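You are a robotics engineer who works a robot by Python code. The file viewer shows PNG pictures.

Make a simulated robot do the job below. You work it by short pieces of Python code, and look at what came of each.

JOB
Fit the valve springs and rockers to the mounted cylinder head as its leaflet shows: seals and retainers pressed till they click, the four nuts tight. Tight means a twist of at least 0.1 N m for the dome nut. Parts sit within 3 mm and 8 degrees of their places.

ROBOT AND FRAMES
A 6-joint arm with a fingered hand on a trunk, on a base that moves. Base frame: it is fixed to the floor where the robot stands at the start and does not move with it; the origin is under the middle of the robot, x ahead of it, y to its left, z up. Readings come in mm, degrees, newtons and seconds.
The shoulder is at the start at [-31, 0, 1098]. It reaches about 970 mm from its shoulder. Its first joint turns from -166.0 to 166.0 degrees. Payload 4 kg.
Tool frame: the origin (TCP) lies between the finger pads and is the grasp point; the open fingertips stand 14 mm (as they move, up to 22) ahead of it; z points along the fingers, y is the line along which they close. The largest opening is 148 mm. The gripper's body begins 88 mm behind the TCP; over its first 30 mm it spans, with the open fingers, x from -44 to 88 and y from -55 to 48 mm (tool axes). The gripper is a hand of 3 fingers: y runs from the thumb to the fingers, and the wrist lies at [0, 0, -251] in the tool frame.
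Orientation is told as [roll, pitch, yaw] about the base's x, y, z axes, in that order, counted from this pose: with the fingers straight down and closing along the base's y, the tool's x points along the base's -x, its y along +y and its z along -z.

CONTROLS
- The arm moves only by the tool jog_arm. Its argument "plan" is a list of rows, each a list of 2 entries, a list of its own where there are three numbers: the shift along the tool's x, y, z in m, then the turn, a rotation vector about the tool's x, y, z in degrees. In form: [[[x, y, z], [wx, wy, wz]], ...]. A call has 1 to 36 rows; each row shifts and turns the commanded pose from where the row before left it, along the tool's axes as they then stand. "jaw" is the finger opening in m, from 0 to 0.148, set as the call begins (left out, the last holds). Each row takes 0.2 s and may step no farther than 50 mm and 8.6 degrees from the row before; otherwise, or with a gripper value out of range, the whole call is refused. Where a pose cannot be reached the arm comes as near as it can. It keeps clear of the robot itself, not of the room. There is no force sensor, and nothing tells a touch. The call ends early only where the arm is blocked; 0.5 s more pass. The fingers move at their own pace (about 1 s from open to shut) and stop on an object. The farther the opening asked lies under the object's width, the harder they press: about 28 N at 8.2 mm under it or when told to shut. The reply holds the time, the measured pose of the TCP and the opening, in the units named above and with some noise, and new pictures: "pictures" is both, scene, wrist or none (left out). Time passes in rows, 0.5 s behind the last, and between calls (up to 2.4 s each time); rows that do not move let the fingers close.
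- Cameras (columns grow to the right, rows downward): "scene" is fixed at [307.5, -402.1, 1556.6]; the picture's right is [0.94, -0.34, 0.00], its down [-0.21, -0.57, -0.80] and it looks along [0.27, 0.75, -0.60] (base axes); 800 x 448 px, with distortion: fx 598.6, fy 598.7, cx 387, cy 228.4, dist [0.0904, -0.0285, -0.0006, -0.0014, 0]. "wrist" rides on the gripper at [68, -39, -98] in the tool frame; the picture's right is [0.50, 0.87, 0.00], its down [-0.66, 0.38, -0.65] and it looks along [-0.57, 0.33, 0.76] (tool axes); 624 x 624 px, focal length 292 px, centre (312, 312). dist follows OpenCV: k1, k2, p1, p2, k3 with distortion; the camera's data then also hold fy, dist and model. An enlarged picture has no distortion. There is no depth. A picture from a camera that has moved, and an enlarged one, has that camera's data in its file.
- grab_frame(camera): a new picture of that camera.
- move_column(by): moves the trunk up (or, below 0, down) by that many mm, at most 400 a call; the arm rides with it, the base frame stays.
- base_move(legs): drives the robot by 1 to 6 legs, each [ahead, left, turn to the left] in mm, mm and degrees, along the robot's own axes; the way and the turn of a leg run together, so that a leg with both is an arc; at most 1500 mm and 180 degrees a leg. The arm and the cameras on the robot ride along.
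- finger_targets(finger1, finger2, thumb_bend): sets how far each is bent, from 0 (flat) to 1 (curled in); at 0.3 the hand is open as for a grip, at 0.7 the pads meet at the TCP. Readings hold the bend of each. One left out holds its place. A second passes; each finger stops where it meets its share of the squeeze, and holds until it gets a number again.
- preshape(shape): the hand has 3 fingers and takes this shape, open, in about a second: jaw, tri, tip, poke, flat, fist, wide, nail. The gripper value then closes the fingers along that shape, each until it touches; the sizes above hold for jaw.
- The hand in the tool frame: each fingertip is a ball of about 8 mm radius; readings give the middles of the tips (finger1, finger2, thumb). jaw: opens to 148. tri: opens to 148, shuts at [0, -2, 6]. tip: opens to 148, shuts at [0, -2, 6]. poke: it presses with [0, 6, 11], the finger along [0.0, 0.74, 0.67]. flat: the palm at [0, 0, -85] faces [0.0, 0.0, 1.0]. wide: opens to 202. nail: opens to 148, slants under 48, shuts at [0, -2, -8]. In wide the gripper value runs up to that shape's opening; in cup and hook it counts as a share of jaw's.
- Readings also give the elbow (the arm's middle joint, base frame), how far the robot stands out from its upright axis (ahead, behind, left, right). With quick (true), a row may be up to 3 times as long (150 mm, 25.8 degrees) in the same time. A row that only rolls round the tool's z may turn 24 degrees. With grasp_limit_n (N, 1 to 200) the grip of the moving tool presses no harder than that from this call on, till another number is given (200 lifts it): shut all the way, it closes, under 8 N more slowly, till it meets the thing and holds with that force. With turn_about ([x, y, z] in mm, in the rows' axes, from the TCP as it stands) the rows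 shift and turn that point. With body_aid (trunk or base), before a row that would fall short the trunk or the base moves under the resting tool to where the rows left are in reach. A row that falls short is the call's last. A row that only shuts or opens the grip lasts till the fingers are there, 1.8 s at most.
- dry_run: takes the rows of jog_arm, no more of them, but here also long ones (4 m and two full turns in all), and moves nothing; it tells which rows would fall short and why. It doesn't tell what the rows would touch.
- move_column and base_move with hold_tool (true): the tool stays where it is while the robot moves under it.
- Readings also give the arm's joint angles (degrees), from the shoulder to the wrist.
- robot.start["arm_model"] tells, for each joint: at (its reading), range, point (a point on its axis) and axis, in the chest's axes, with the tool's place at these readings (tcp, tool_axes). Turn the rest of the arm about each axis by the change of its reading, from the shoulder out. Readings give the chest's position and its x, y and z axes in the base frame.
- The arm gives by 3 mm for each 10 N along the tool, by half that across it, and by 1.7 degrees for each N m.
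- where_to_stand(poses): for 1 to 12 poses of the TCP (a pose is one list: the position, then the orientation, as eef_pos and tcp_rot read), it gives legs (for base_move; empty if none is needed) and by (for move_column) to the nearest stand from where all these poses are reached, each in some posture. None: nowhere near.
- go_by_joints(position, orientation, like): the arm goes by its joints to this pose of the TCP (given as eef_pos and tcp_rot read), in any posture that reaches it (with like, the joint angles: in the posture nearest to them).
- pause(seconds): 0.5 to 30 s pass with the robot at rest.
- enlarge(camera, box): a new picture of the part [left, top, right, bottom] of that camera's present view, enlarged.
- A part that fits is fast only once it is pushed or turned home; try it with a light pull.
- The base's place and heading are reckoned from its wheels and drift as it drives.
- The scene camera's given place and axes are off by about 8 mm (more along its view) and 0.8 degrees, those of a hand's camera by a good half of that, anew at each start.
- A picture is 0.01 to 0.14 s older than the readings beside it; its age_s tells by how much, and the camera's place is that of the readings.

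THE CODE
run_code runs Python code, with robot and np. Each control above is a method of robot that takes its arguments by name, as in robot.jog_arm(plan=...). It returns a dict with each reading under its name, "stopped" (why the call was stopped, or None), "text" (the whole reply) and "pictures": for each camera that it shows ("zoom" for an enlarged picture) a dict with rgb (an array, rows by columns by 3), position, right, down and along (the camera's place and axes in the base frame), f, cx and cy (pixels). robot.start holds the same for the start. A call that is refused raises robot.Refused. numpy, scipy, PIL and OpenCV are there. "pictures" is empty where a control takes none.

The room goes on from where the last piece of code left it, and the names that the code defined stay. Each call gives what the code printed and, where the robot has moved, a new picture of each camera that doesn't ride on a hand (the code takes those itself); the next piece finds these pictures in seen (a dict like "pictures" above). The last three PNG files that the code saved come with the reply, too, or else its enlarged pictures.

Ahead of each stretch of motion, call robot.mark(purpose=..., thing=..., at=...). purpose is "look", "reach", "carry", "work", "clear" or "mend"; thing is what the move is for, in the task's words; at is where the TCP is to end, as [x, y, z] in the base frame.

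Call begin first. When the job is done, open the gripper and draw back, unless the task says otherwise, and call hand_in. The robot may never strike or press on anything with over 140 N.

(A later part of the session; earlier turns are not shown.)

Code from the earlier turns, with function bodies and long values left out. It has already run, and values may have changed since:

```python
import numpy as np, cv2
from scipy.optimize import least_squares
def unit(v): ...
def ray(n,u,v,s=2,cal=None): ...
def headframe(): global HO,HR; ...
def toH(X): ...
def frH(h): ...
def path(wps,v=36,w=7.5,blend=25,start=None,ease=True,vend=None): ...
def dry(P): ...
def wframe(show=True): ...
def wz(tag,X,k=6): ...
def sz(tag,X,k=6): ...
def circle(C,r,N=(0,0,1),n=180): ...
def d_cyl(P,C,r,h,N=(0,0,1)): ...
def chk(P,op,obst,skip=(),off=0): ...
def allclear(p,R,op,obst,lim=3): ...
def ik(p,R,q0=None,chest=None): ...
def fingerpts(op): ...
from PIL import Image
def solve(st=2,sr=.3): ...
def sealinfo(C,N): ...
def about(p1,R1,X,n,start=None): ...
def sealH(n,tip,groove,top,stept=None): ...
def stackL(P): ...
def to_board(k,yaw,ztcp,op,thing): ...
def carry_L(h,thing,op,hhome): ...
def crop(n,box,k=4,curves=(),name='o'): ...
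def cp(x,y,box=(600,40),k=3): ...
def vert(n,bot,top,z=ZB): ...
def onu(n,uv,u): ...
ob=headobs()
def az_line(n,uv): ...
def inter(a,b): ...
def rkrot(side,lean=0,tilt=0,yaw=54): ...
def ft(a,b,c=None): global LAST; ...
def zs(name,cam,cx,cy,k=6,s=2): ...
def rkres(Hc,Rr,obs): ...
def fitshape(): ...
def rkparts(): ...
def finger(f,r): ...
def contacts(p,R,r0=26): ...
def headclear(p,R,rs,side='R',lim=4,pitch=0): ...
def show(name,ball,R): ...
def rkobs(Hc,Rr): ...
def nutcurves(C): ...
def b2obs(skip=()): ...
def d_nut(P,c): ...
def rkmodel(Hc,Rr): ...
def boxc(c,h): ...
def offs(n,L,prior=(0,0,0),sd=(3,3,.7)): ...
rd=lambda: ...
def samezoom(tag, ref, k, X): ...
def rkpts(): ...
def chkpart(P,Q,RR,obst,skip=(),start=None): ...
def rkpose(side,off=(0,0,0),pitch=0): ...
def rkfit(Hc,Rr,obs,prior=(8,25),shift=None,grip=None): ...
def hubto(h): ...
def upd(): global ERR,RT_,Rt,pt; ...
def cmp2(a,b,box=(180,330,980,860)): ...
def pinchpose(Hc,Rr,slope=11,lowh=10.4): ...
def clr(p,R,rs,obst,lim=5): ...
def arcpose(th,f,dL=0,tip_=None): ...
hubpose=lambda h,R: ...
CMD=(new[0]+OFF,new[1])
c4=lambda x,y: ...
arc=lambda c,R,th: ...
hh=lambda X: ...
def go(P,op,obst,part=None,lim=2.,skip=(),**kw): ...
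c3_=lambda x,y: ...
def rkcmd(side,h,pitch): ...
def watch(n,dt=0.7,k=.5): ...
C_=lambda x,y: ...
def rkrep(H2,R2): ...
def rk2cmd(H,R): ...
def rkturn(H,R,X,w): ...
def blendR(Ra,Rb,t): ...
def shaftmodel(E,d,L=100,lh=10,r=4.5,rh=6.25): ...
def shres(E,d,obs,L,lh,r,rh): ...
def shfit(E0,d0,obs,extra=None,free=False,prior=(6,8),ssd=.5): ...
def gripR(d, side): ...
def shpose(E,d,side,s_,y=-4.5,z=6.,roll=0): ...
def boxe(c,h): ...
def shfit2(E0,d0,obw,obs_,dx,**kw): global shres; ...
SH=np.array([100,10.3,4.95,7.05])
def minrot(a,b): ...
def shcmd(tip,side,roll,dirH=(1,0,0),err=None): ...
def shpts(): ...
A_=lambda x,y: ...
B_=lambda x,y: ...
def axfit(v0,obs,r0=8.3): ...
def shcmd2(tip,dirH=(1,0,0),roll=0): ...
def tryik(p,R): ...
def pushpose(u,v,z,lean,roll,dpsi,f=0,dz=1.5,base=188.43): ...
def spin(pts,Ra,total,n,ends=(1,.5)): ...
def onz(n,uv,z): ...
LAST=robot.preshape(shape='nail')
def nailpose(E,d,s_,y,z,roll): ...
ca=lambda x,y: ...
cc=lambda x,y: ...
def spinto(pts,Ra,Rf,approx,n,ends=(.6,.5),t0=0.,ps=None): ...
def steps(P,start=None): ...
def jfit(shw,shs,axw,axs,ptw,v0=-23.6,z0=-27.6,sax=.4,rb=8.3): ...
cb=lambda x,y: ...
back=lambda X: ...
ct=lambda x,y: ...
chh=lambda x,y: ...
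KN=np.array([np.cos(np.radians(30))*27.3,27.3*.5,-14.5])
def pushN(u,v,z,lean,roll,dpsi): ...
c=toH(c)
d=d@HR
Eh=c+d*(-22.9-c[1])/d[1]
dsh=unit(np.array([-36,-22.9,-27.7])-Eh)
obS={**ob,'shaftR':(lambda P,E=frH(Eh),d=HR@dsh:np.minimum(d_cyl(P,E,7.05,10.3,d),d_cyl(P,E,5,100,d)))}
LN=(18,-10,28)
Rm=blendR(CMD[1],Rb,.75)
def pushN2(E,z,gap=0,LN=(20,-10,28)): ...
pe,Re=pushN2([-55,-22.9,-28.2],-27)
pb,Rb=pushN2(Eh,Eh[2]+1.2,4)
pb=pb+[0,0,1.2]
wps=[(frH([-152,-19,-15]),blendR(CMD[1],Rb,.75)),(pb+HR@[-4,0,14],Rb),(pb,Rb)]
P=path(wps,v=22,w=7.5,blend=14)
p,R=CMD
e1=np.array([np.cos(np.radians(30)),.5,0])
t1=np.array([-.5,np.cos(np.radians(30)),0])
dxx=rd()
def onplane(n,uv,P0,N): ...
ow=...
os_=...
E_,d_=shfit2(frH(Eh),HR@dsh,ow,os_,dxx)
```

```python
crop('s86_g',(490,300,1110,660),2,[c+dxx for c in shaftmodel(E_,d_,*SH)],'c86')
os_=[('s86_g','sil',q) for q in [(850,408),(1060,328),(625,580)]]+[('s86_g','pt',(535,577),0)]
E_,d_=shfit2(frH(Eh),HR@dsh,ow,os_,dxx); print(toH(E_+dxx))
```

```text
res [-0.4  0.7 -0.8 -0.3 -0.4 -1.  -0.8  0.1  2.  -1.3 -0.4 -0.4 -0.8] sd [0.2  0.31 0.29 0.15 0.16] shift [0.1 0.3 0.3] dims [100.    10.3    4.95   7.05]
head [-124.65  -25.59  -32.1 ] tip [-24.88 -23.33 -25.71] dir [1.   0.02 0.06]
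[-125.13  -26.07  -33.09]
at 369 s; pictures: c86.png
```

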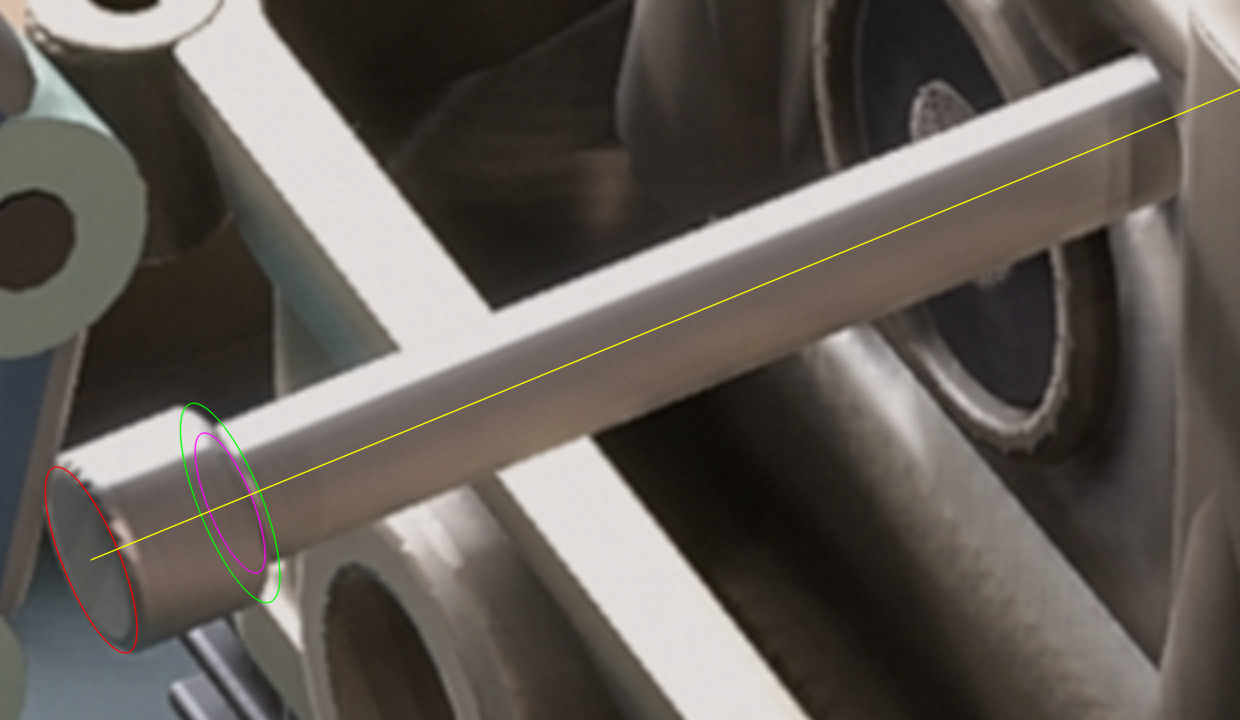

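```python
pb=CMD[0].copy(); Rb=CMD[1].copy()
def pushat(s):   # s: how far the shaft has been pushed
    v=np.interp(s,[-4,-1,4,16,40,70],[0,-2.4,-2.4,-1.3,-.4,0]); z=np.interp(s,[-4,-1,8,20,35,70],[0,1.8,4.3,6,7,7.3])
    return pb+HR@np.array([s+4.3,v,z]),Rb
robot.mark(purpose='work',thing='second rocker shaft',at=pushat(70)[0].round(0).tolist())
r=go([pushat(s) for s in (-1.5,1,4,8,12,16,19)],-4,ob)
print(LAST['fingertips'],rd()@HR)
wframe(False); wz('a',frH([-95,-23,-29]),2); sz('g',frH([-60,-23.6,-27.5]),6)
```

```text
rows 7 least clearance (35.9, 'rim:f0.0', 6)
t 370.7 pos [492.2 283.4 931.6] rot [18.5, 12.4, -140.0] grip 0.0 | meas-cmd (tool) [-3.23 -0.31  0.7 ] [ 0.05 -0.14  0.21] stopped None
[[6.1, 3.3, -8.3], [-5.0, 3.2, -7.9], [-0.8, -5.6, -7.9]] [-1.44 -0.68 -1.24]
frame w171
s87_g
at 371 s; pictures: scene, w171_a.png, s87_g.png
```

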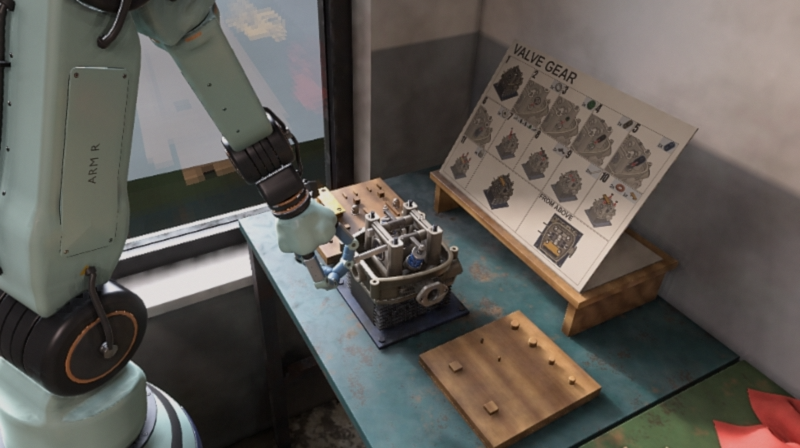

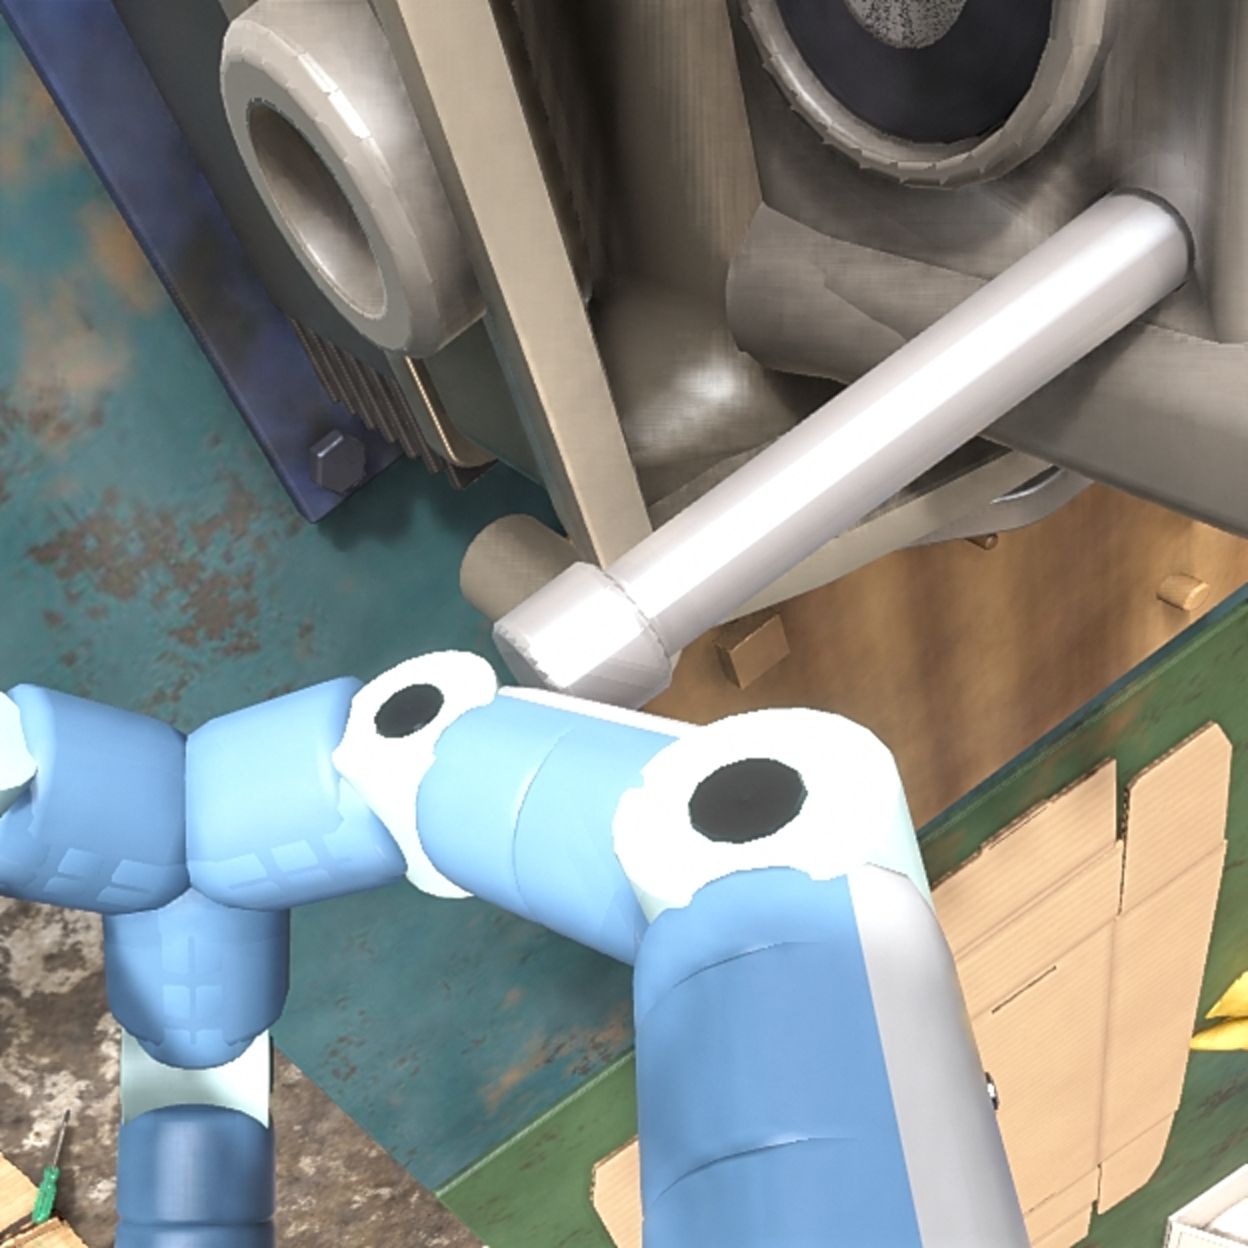

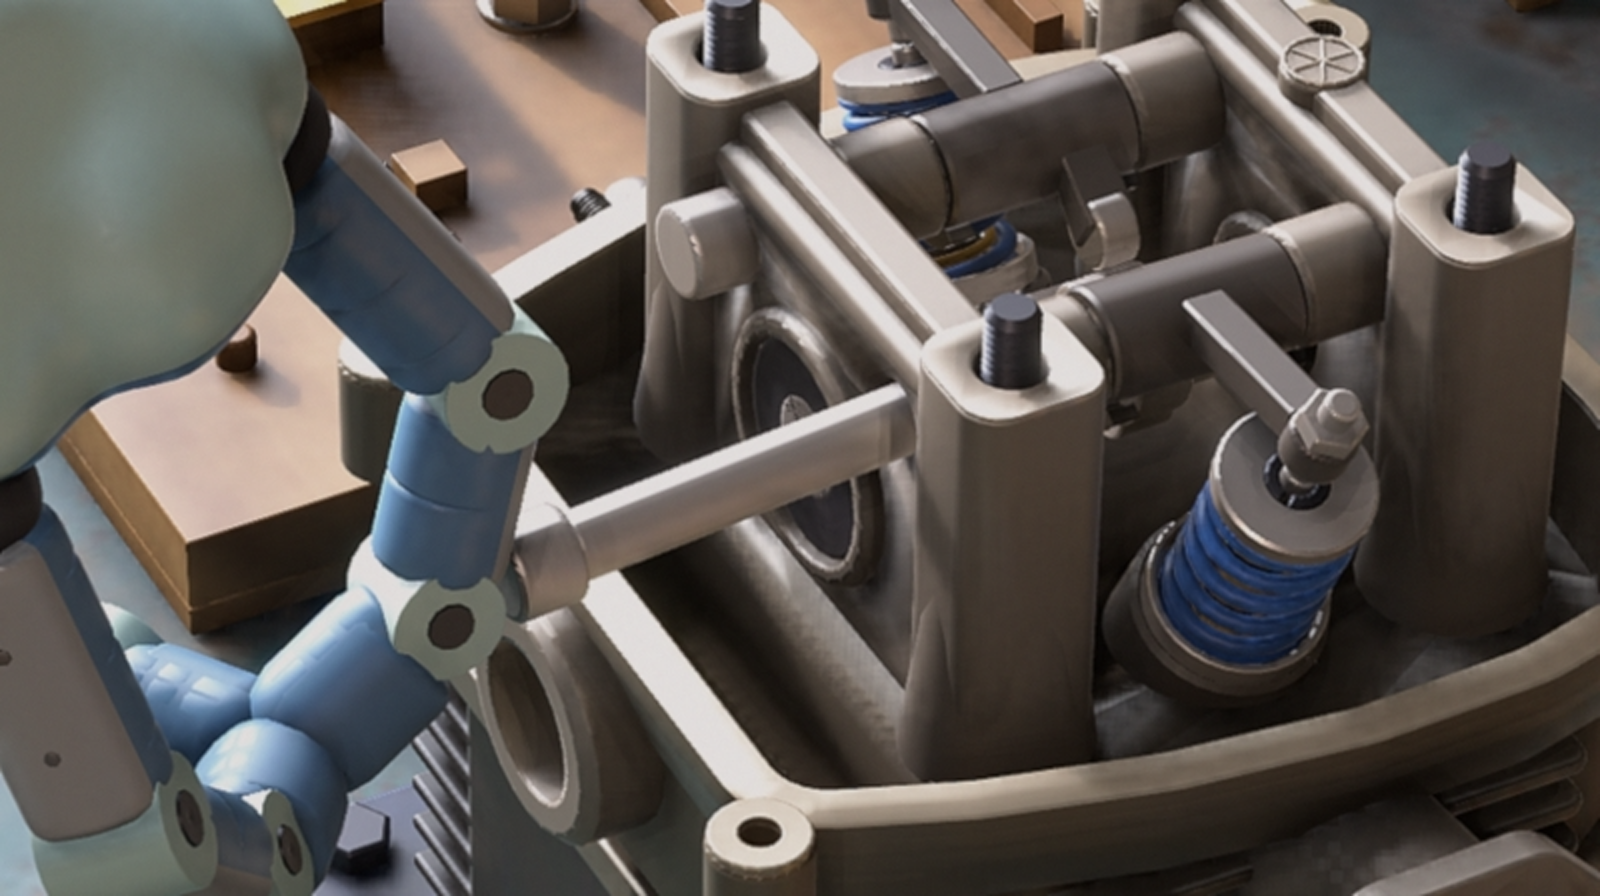

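```python
r=go([pushat(s) for s in (23,29,35,39,43,47)],-4,ob)
print(LAST['fingertips'],rd()@HR)
wframe(False); wz('a',frH([-70,-23,-29]),2); sz('g',frH([-60,-23.6,-27.5]),6)
```

```text
rows 6 least clearance (19.9, 'rim:f0.0', 5)
t 372.2 pos [520.8 289.2 932.1] rot [18.4, 12.4, -140.0] grip 0.0 | meas-cmd (tool) [-2.11 -0.59  1.67] [ 0.15 -0.14  0.21] stopped None
[[6.1, 3.3, -8.3], [-5.0, 3.2, -7.9], [-0.8, -5.6, -7.9]] [-0.3  -0.01 -1.99]
frame w172
s88_g
at 372 s; pictures: scene, w172_a.png, s88_g.png
```

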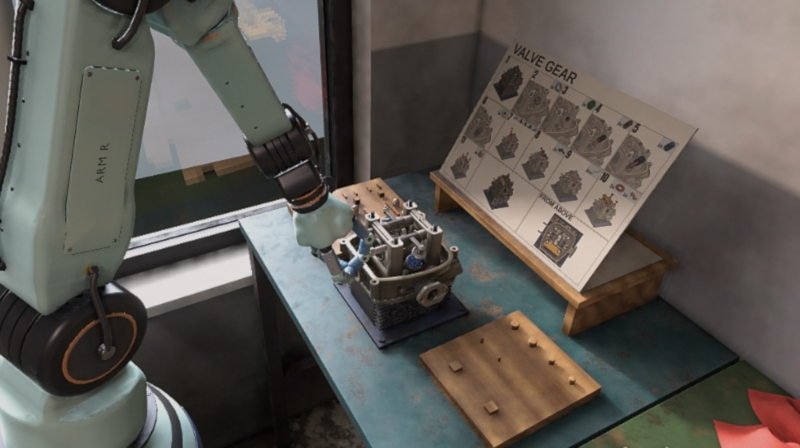

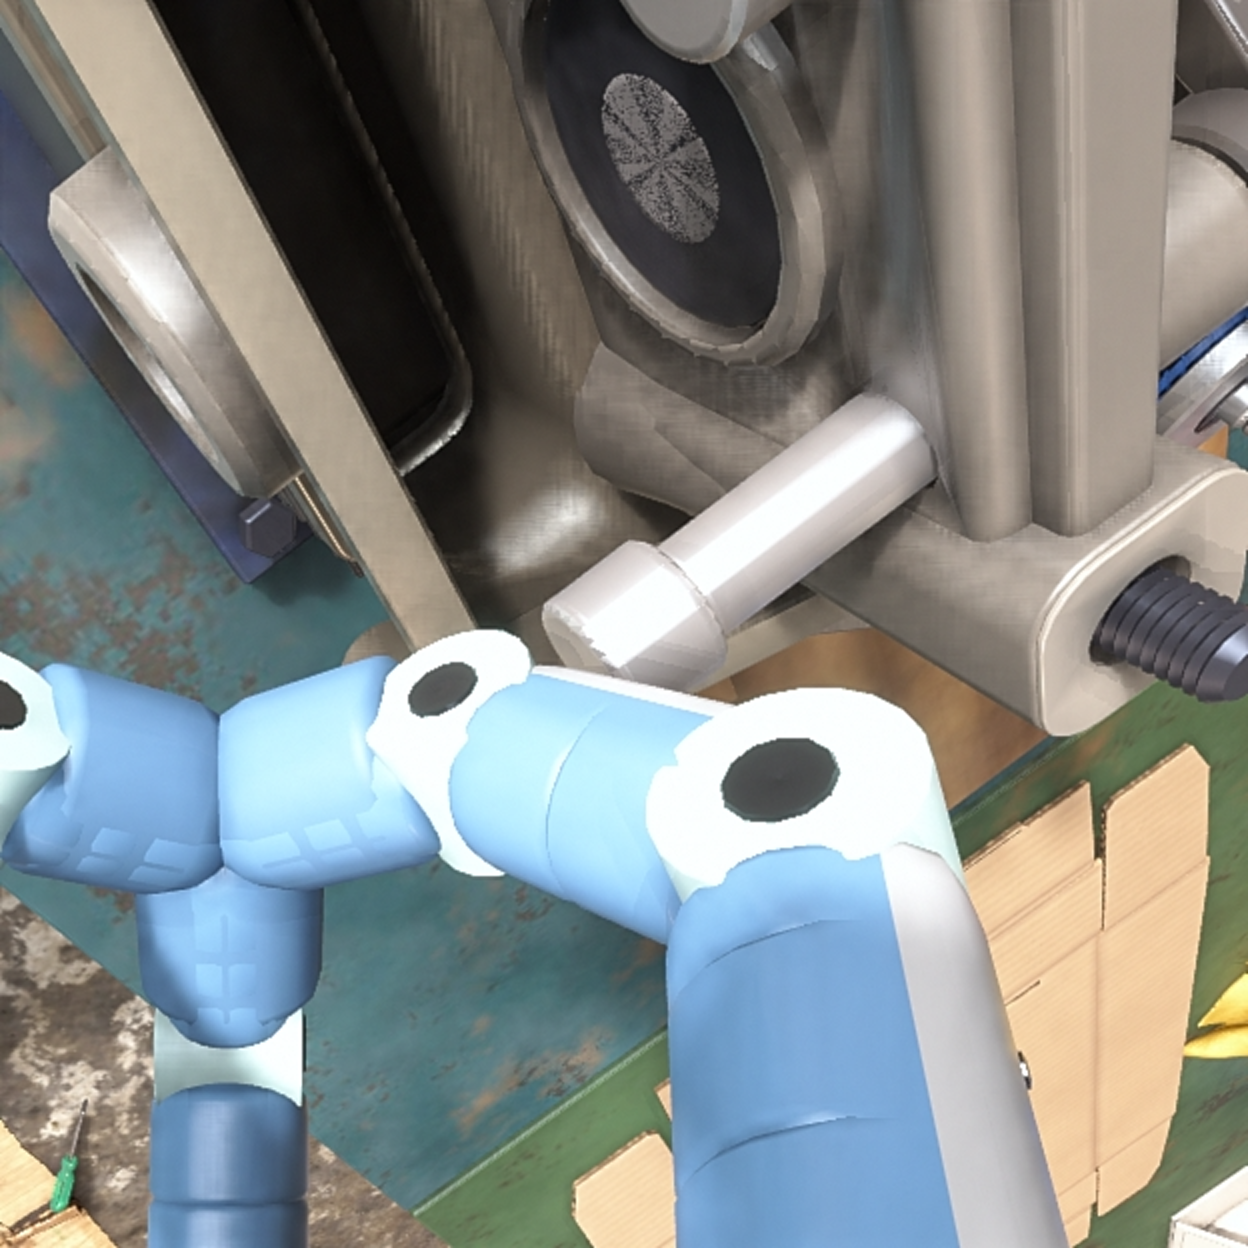

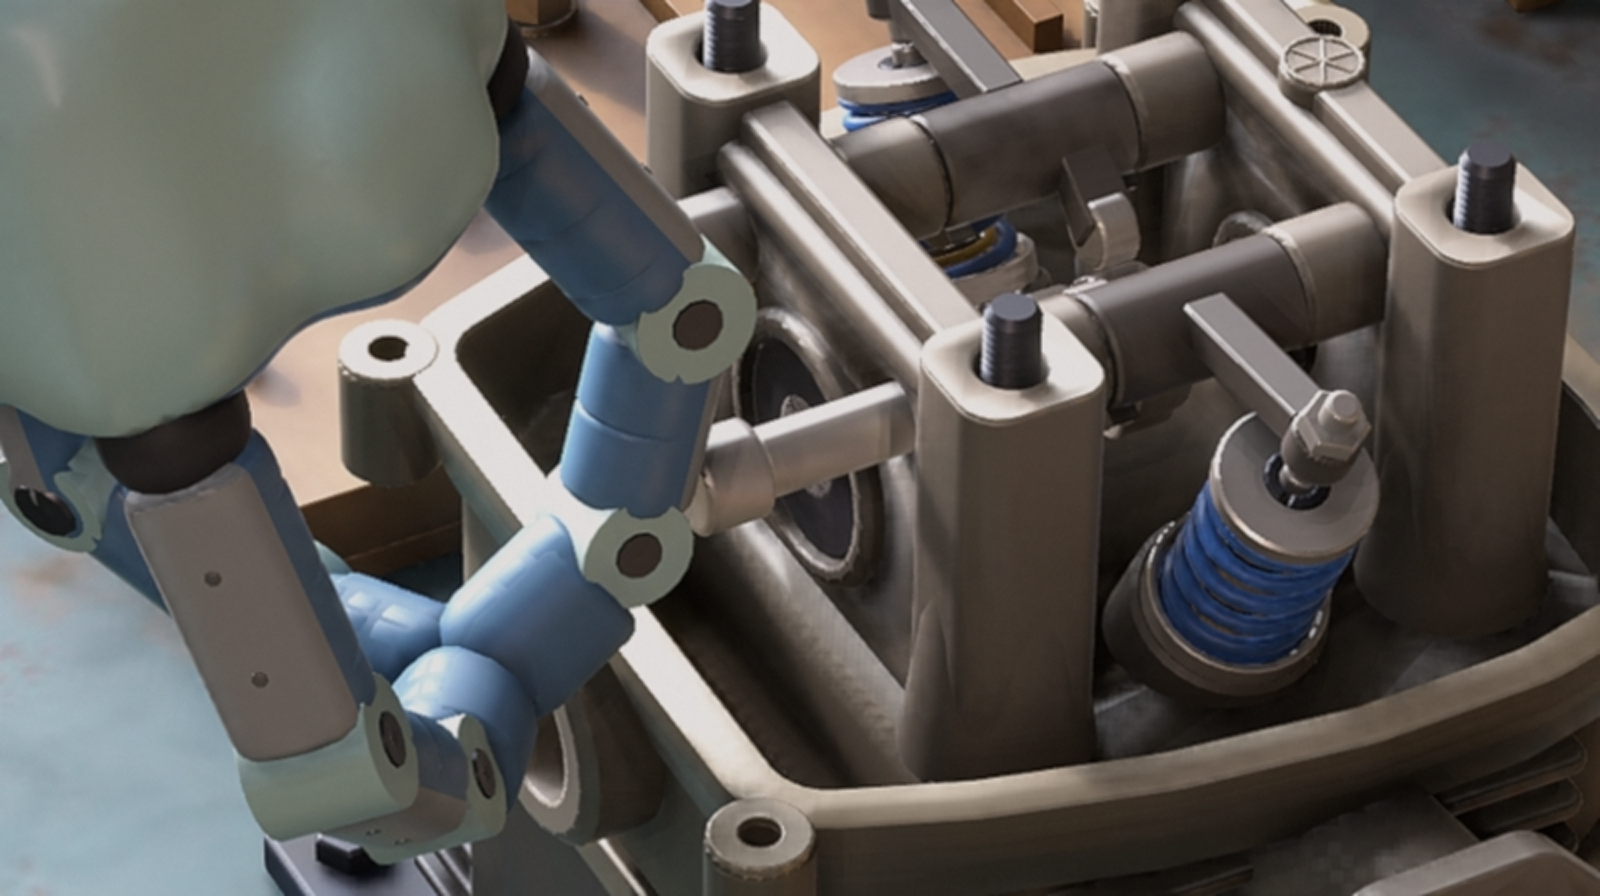

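```python
E=frH([-78,-22.9,-28.3]); wa='w172_a'
dxx=rd()
ow=[(wa,'sil',q) for q in [(657,546),(865,393),(724,640),(935,482)]]+[(wa,'circ',(543,618),'end'),(wa,'circ',(690,577),'sh')]
os_=[('s88_g','circ',(768,470),'sh'),('s88_g','sil',(830,404)),('s88_g','sil',(840,476))]
E_,d_=shfit2(E,HR[:,0],ow,os_,dxx); uE=toH(E_+dxx)[0]; print(uE)
p0=CMD[0].copy(); rem=-55-uE+2.5; print(rem)
P=[(p0+HR@np.array([s,0,min(s,6)/6*.8]),Rb) for s in (4,10,16,rem-5,rem-2,rem)]
print(allclear(P[-1][0]+dxx,Rb,-4,ob,8))
r=go(P,-4,ob)
print(LAST['fingertips'],rd()@HR)
wframe(False); wz('a',frH([-55,-10,-29]),2); sz('g',frH([-60,-23.6,-27.5]),6)
```

```text
res [ 1.   0.3  0.9  0.3  0.9  0.4  0.3 -0.6 -0.4] sd [0.27 0.41 0.49 1.15 1.06] shift [-0.6 -0.  -0.3] dims [100.    10.3    4.95   7.05]
head [-76.04 -21.87 -26.08] tip [ 23.87 -25.38 -28.75] dir [ 1.   -0.04 -0.03]
-76.33709590795137
23.837095907951365
['towerNR:f0.1 7.4', 'wall-1:f0.1 5.5', 'rim:f2.0 7.4']
rows 6 least clearance (6.0, 'wall-1:f0.1', 5)
t 373.7 pos [542.9 292.8 933.1] rot [18.5, 12.5, -140.0] grip 0.0 | meas-cmd (tool) [-3.1  -1.44  0.94] [ 0.05 -0.04  0.24] stopped None
[[6.1, 3.3, -8.3], [-5.5, 2.5, -8.9], [-0.8, -5.6, -7.9]] [-1.75  0.31 -1.79]
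frame w173
s89_g
at 374 s; pictures: scene, w173_a.png, s89_g.png
```

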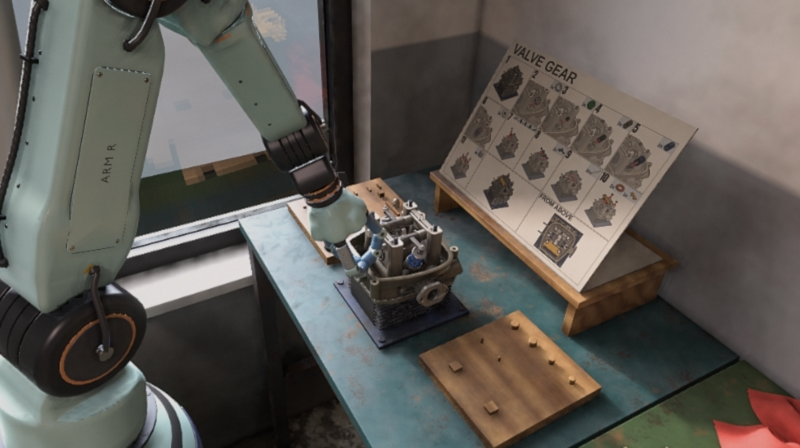

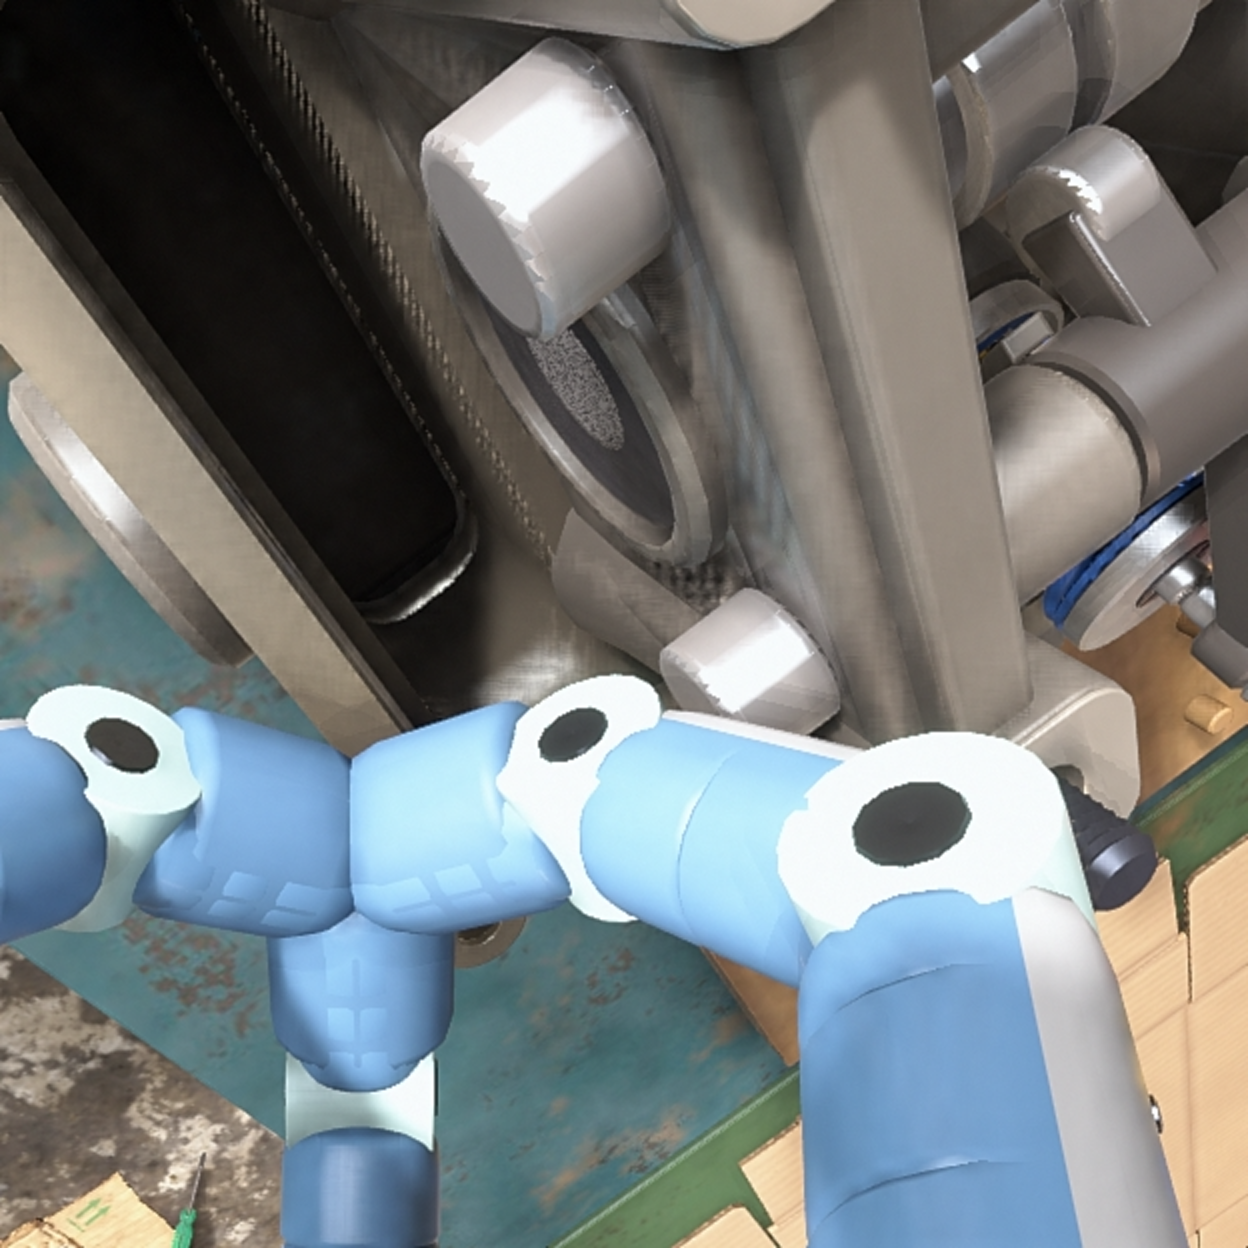

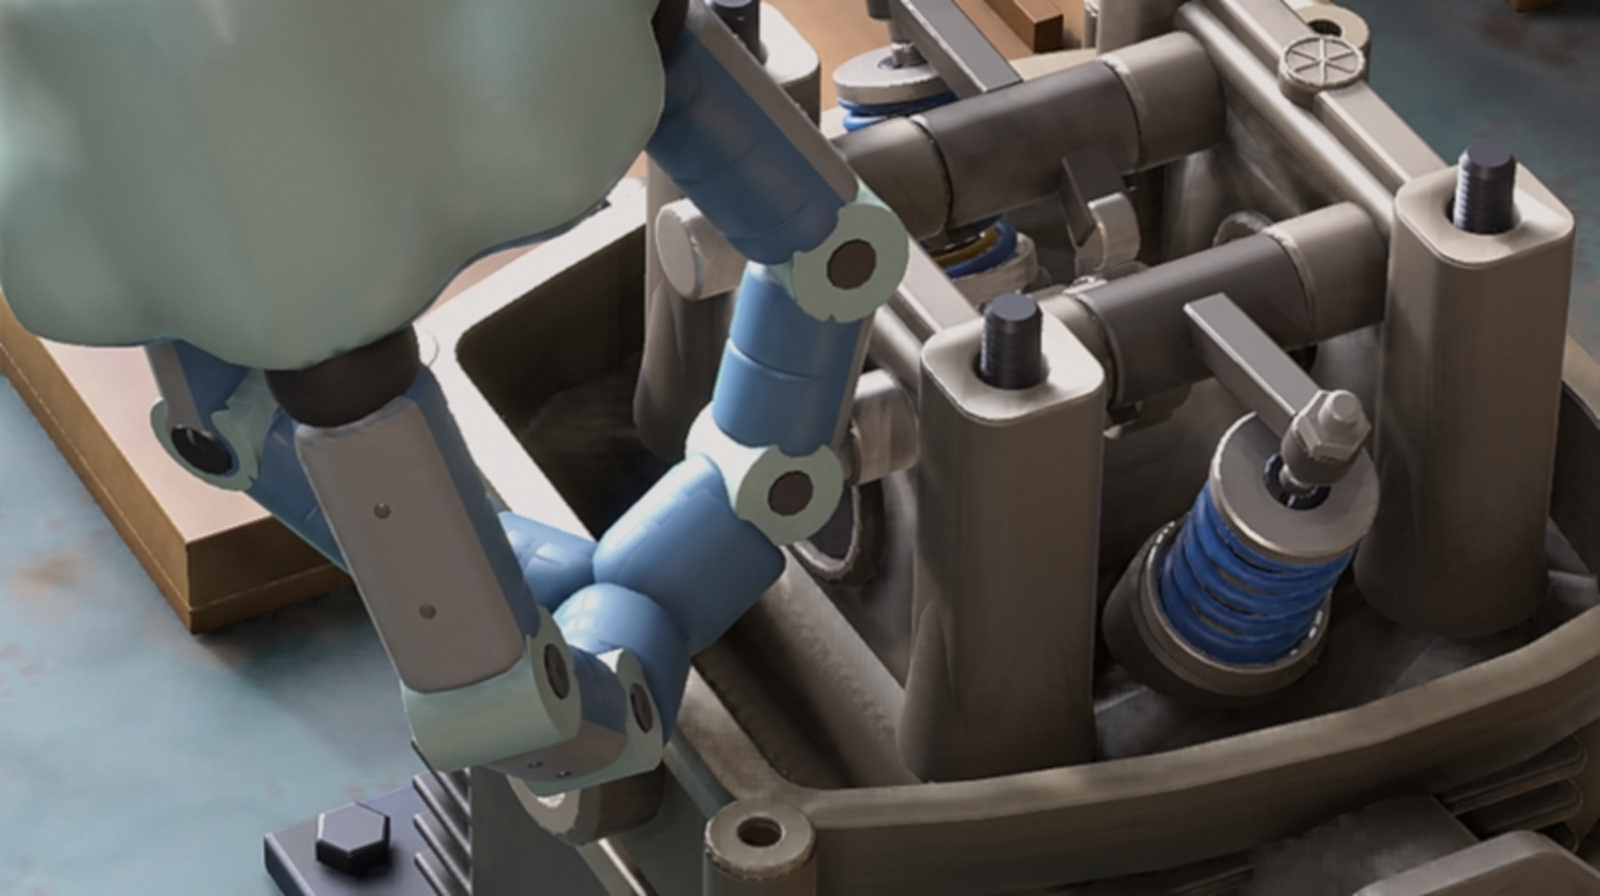

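```python
wa='w173_a'
def headu(wa,v,pts,kind='end',dxx=rd()):
    f=lambda x:np.r_[shres(frH([x[0],v+x[1],-28.2+x[2]])-dxx,HR[:,0],[(wa,k,q,kd) if k=='circ' else (wa,k,q) for k,q,kd in pts],*SH)/2,x[1:]/1.]
    s=least_squares(f,[-55,0,0]); print(s.x.round(2),s.fun.round(1)); return s.x
L_=headu(wa,22.85,[('circ',(422,150),'end'),('circ',(470,277),'end'),('circ',(520,327),'end'),('silh',(490,85),0),('silh',(610,296),0),('circ',(655,140),'sh')])
R_=headu(wa,-22.9,[('circ',(660,660),'end'),('circ',(680,703),'end'),('silh',(700,622),0),('circ',(838,690),'sh'),('circ',(800,620),'sh')])
crop('s89_g',(620,160,980,520),3,[circle(frH([u,v,-28.2]),7.05,HR[:,0]) for v in (22.85,-22.9) for u in (-54.5,-44.7)],'c89')
```

```text
[-54.81   0.9   -0.78] [-0.1 -1.5  1.7 -0.2  0.1  0.1  0.9 -0.8]
[-54.61   0.2   -0.93] [ 0.3  0.2 -0.3  1.4 -0.9  0.2 -0.9]
at 374 s; pictures: c89.png
```

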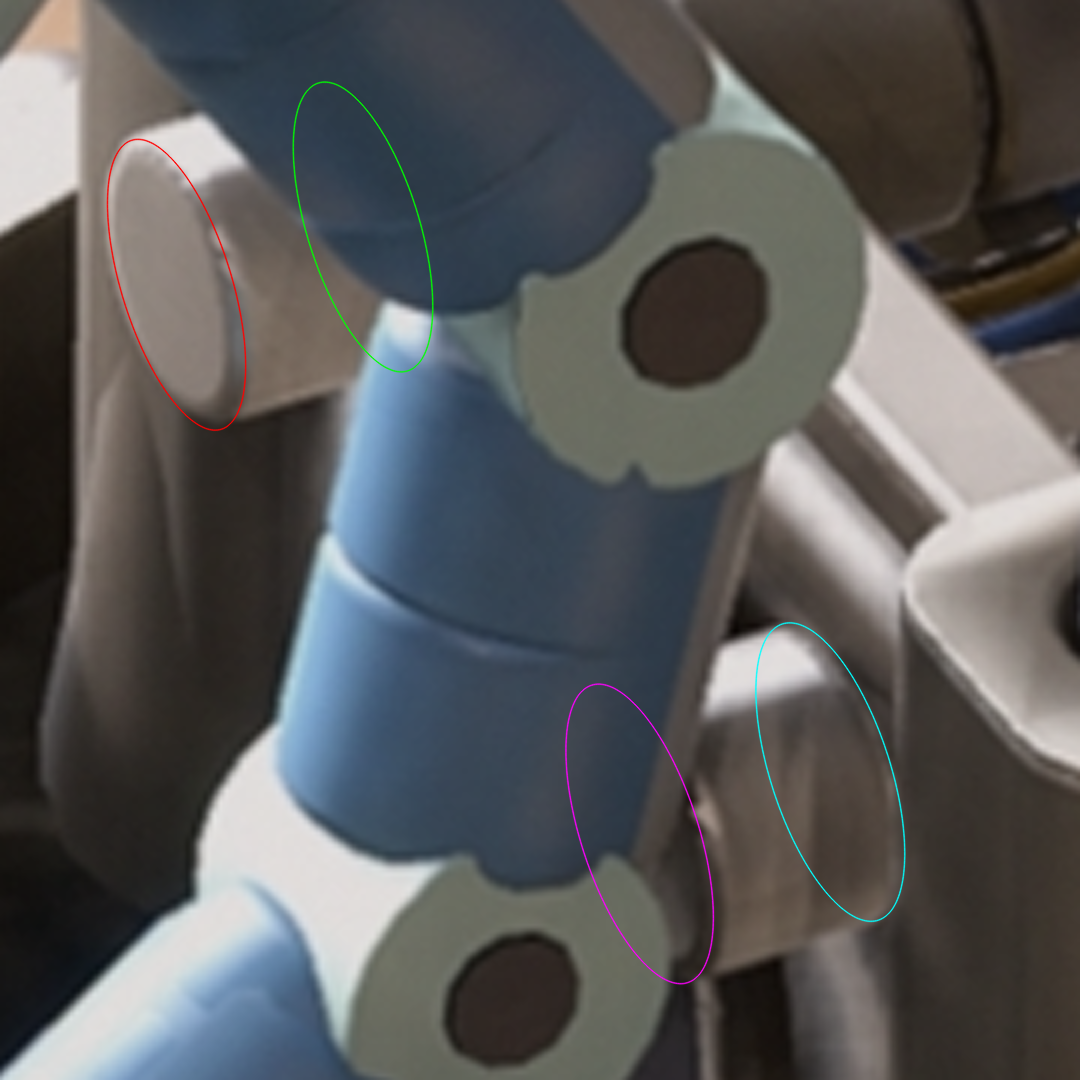

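```python
ob['shaftR']=lambda P:d_cyl(P,frH([-55,-22.9,-28.3]),7.05,10.3,HR[:,0])
for nm,box in (('lf1',[560,165,680,232]),('lf2',[510,195,630,275]),('lf3',[435,130,560,215])):
    r=robot.enlarge(camera='scene',box=box); im=r['pictures']['zoom']['rgb']; Image.fromarray(cv2.resize(np.asarray(im).astype(np.uint8),None,fx=1.8,fy=1.8,interpolation=cv2.INTER_CUBIC)).save(nm+'_b.png')
```

```text
at 374 s; pictures: lf1_b.png, lf2_b.png, lf3_b.png
```

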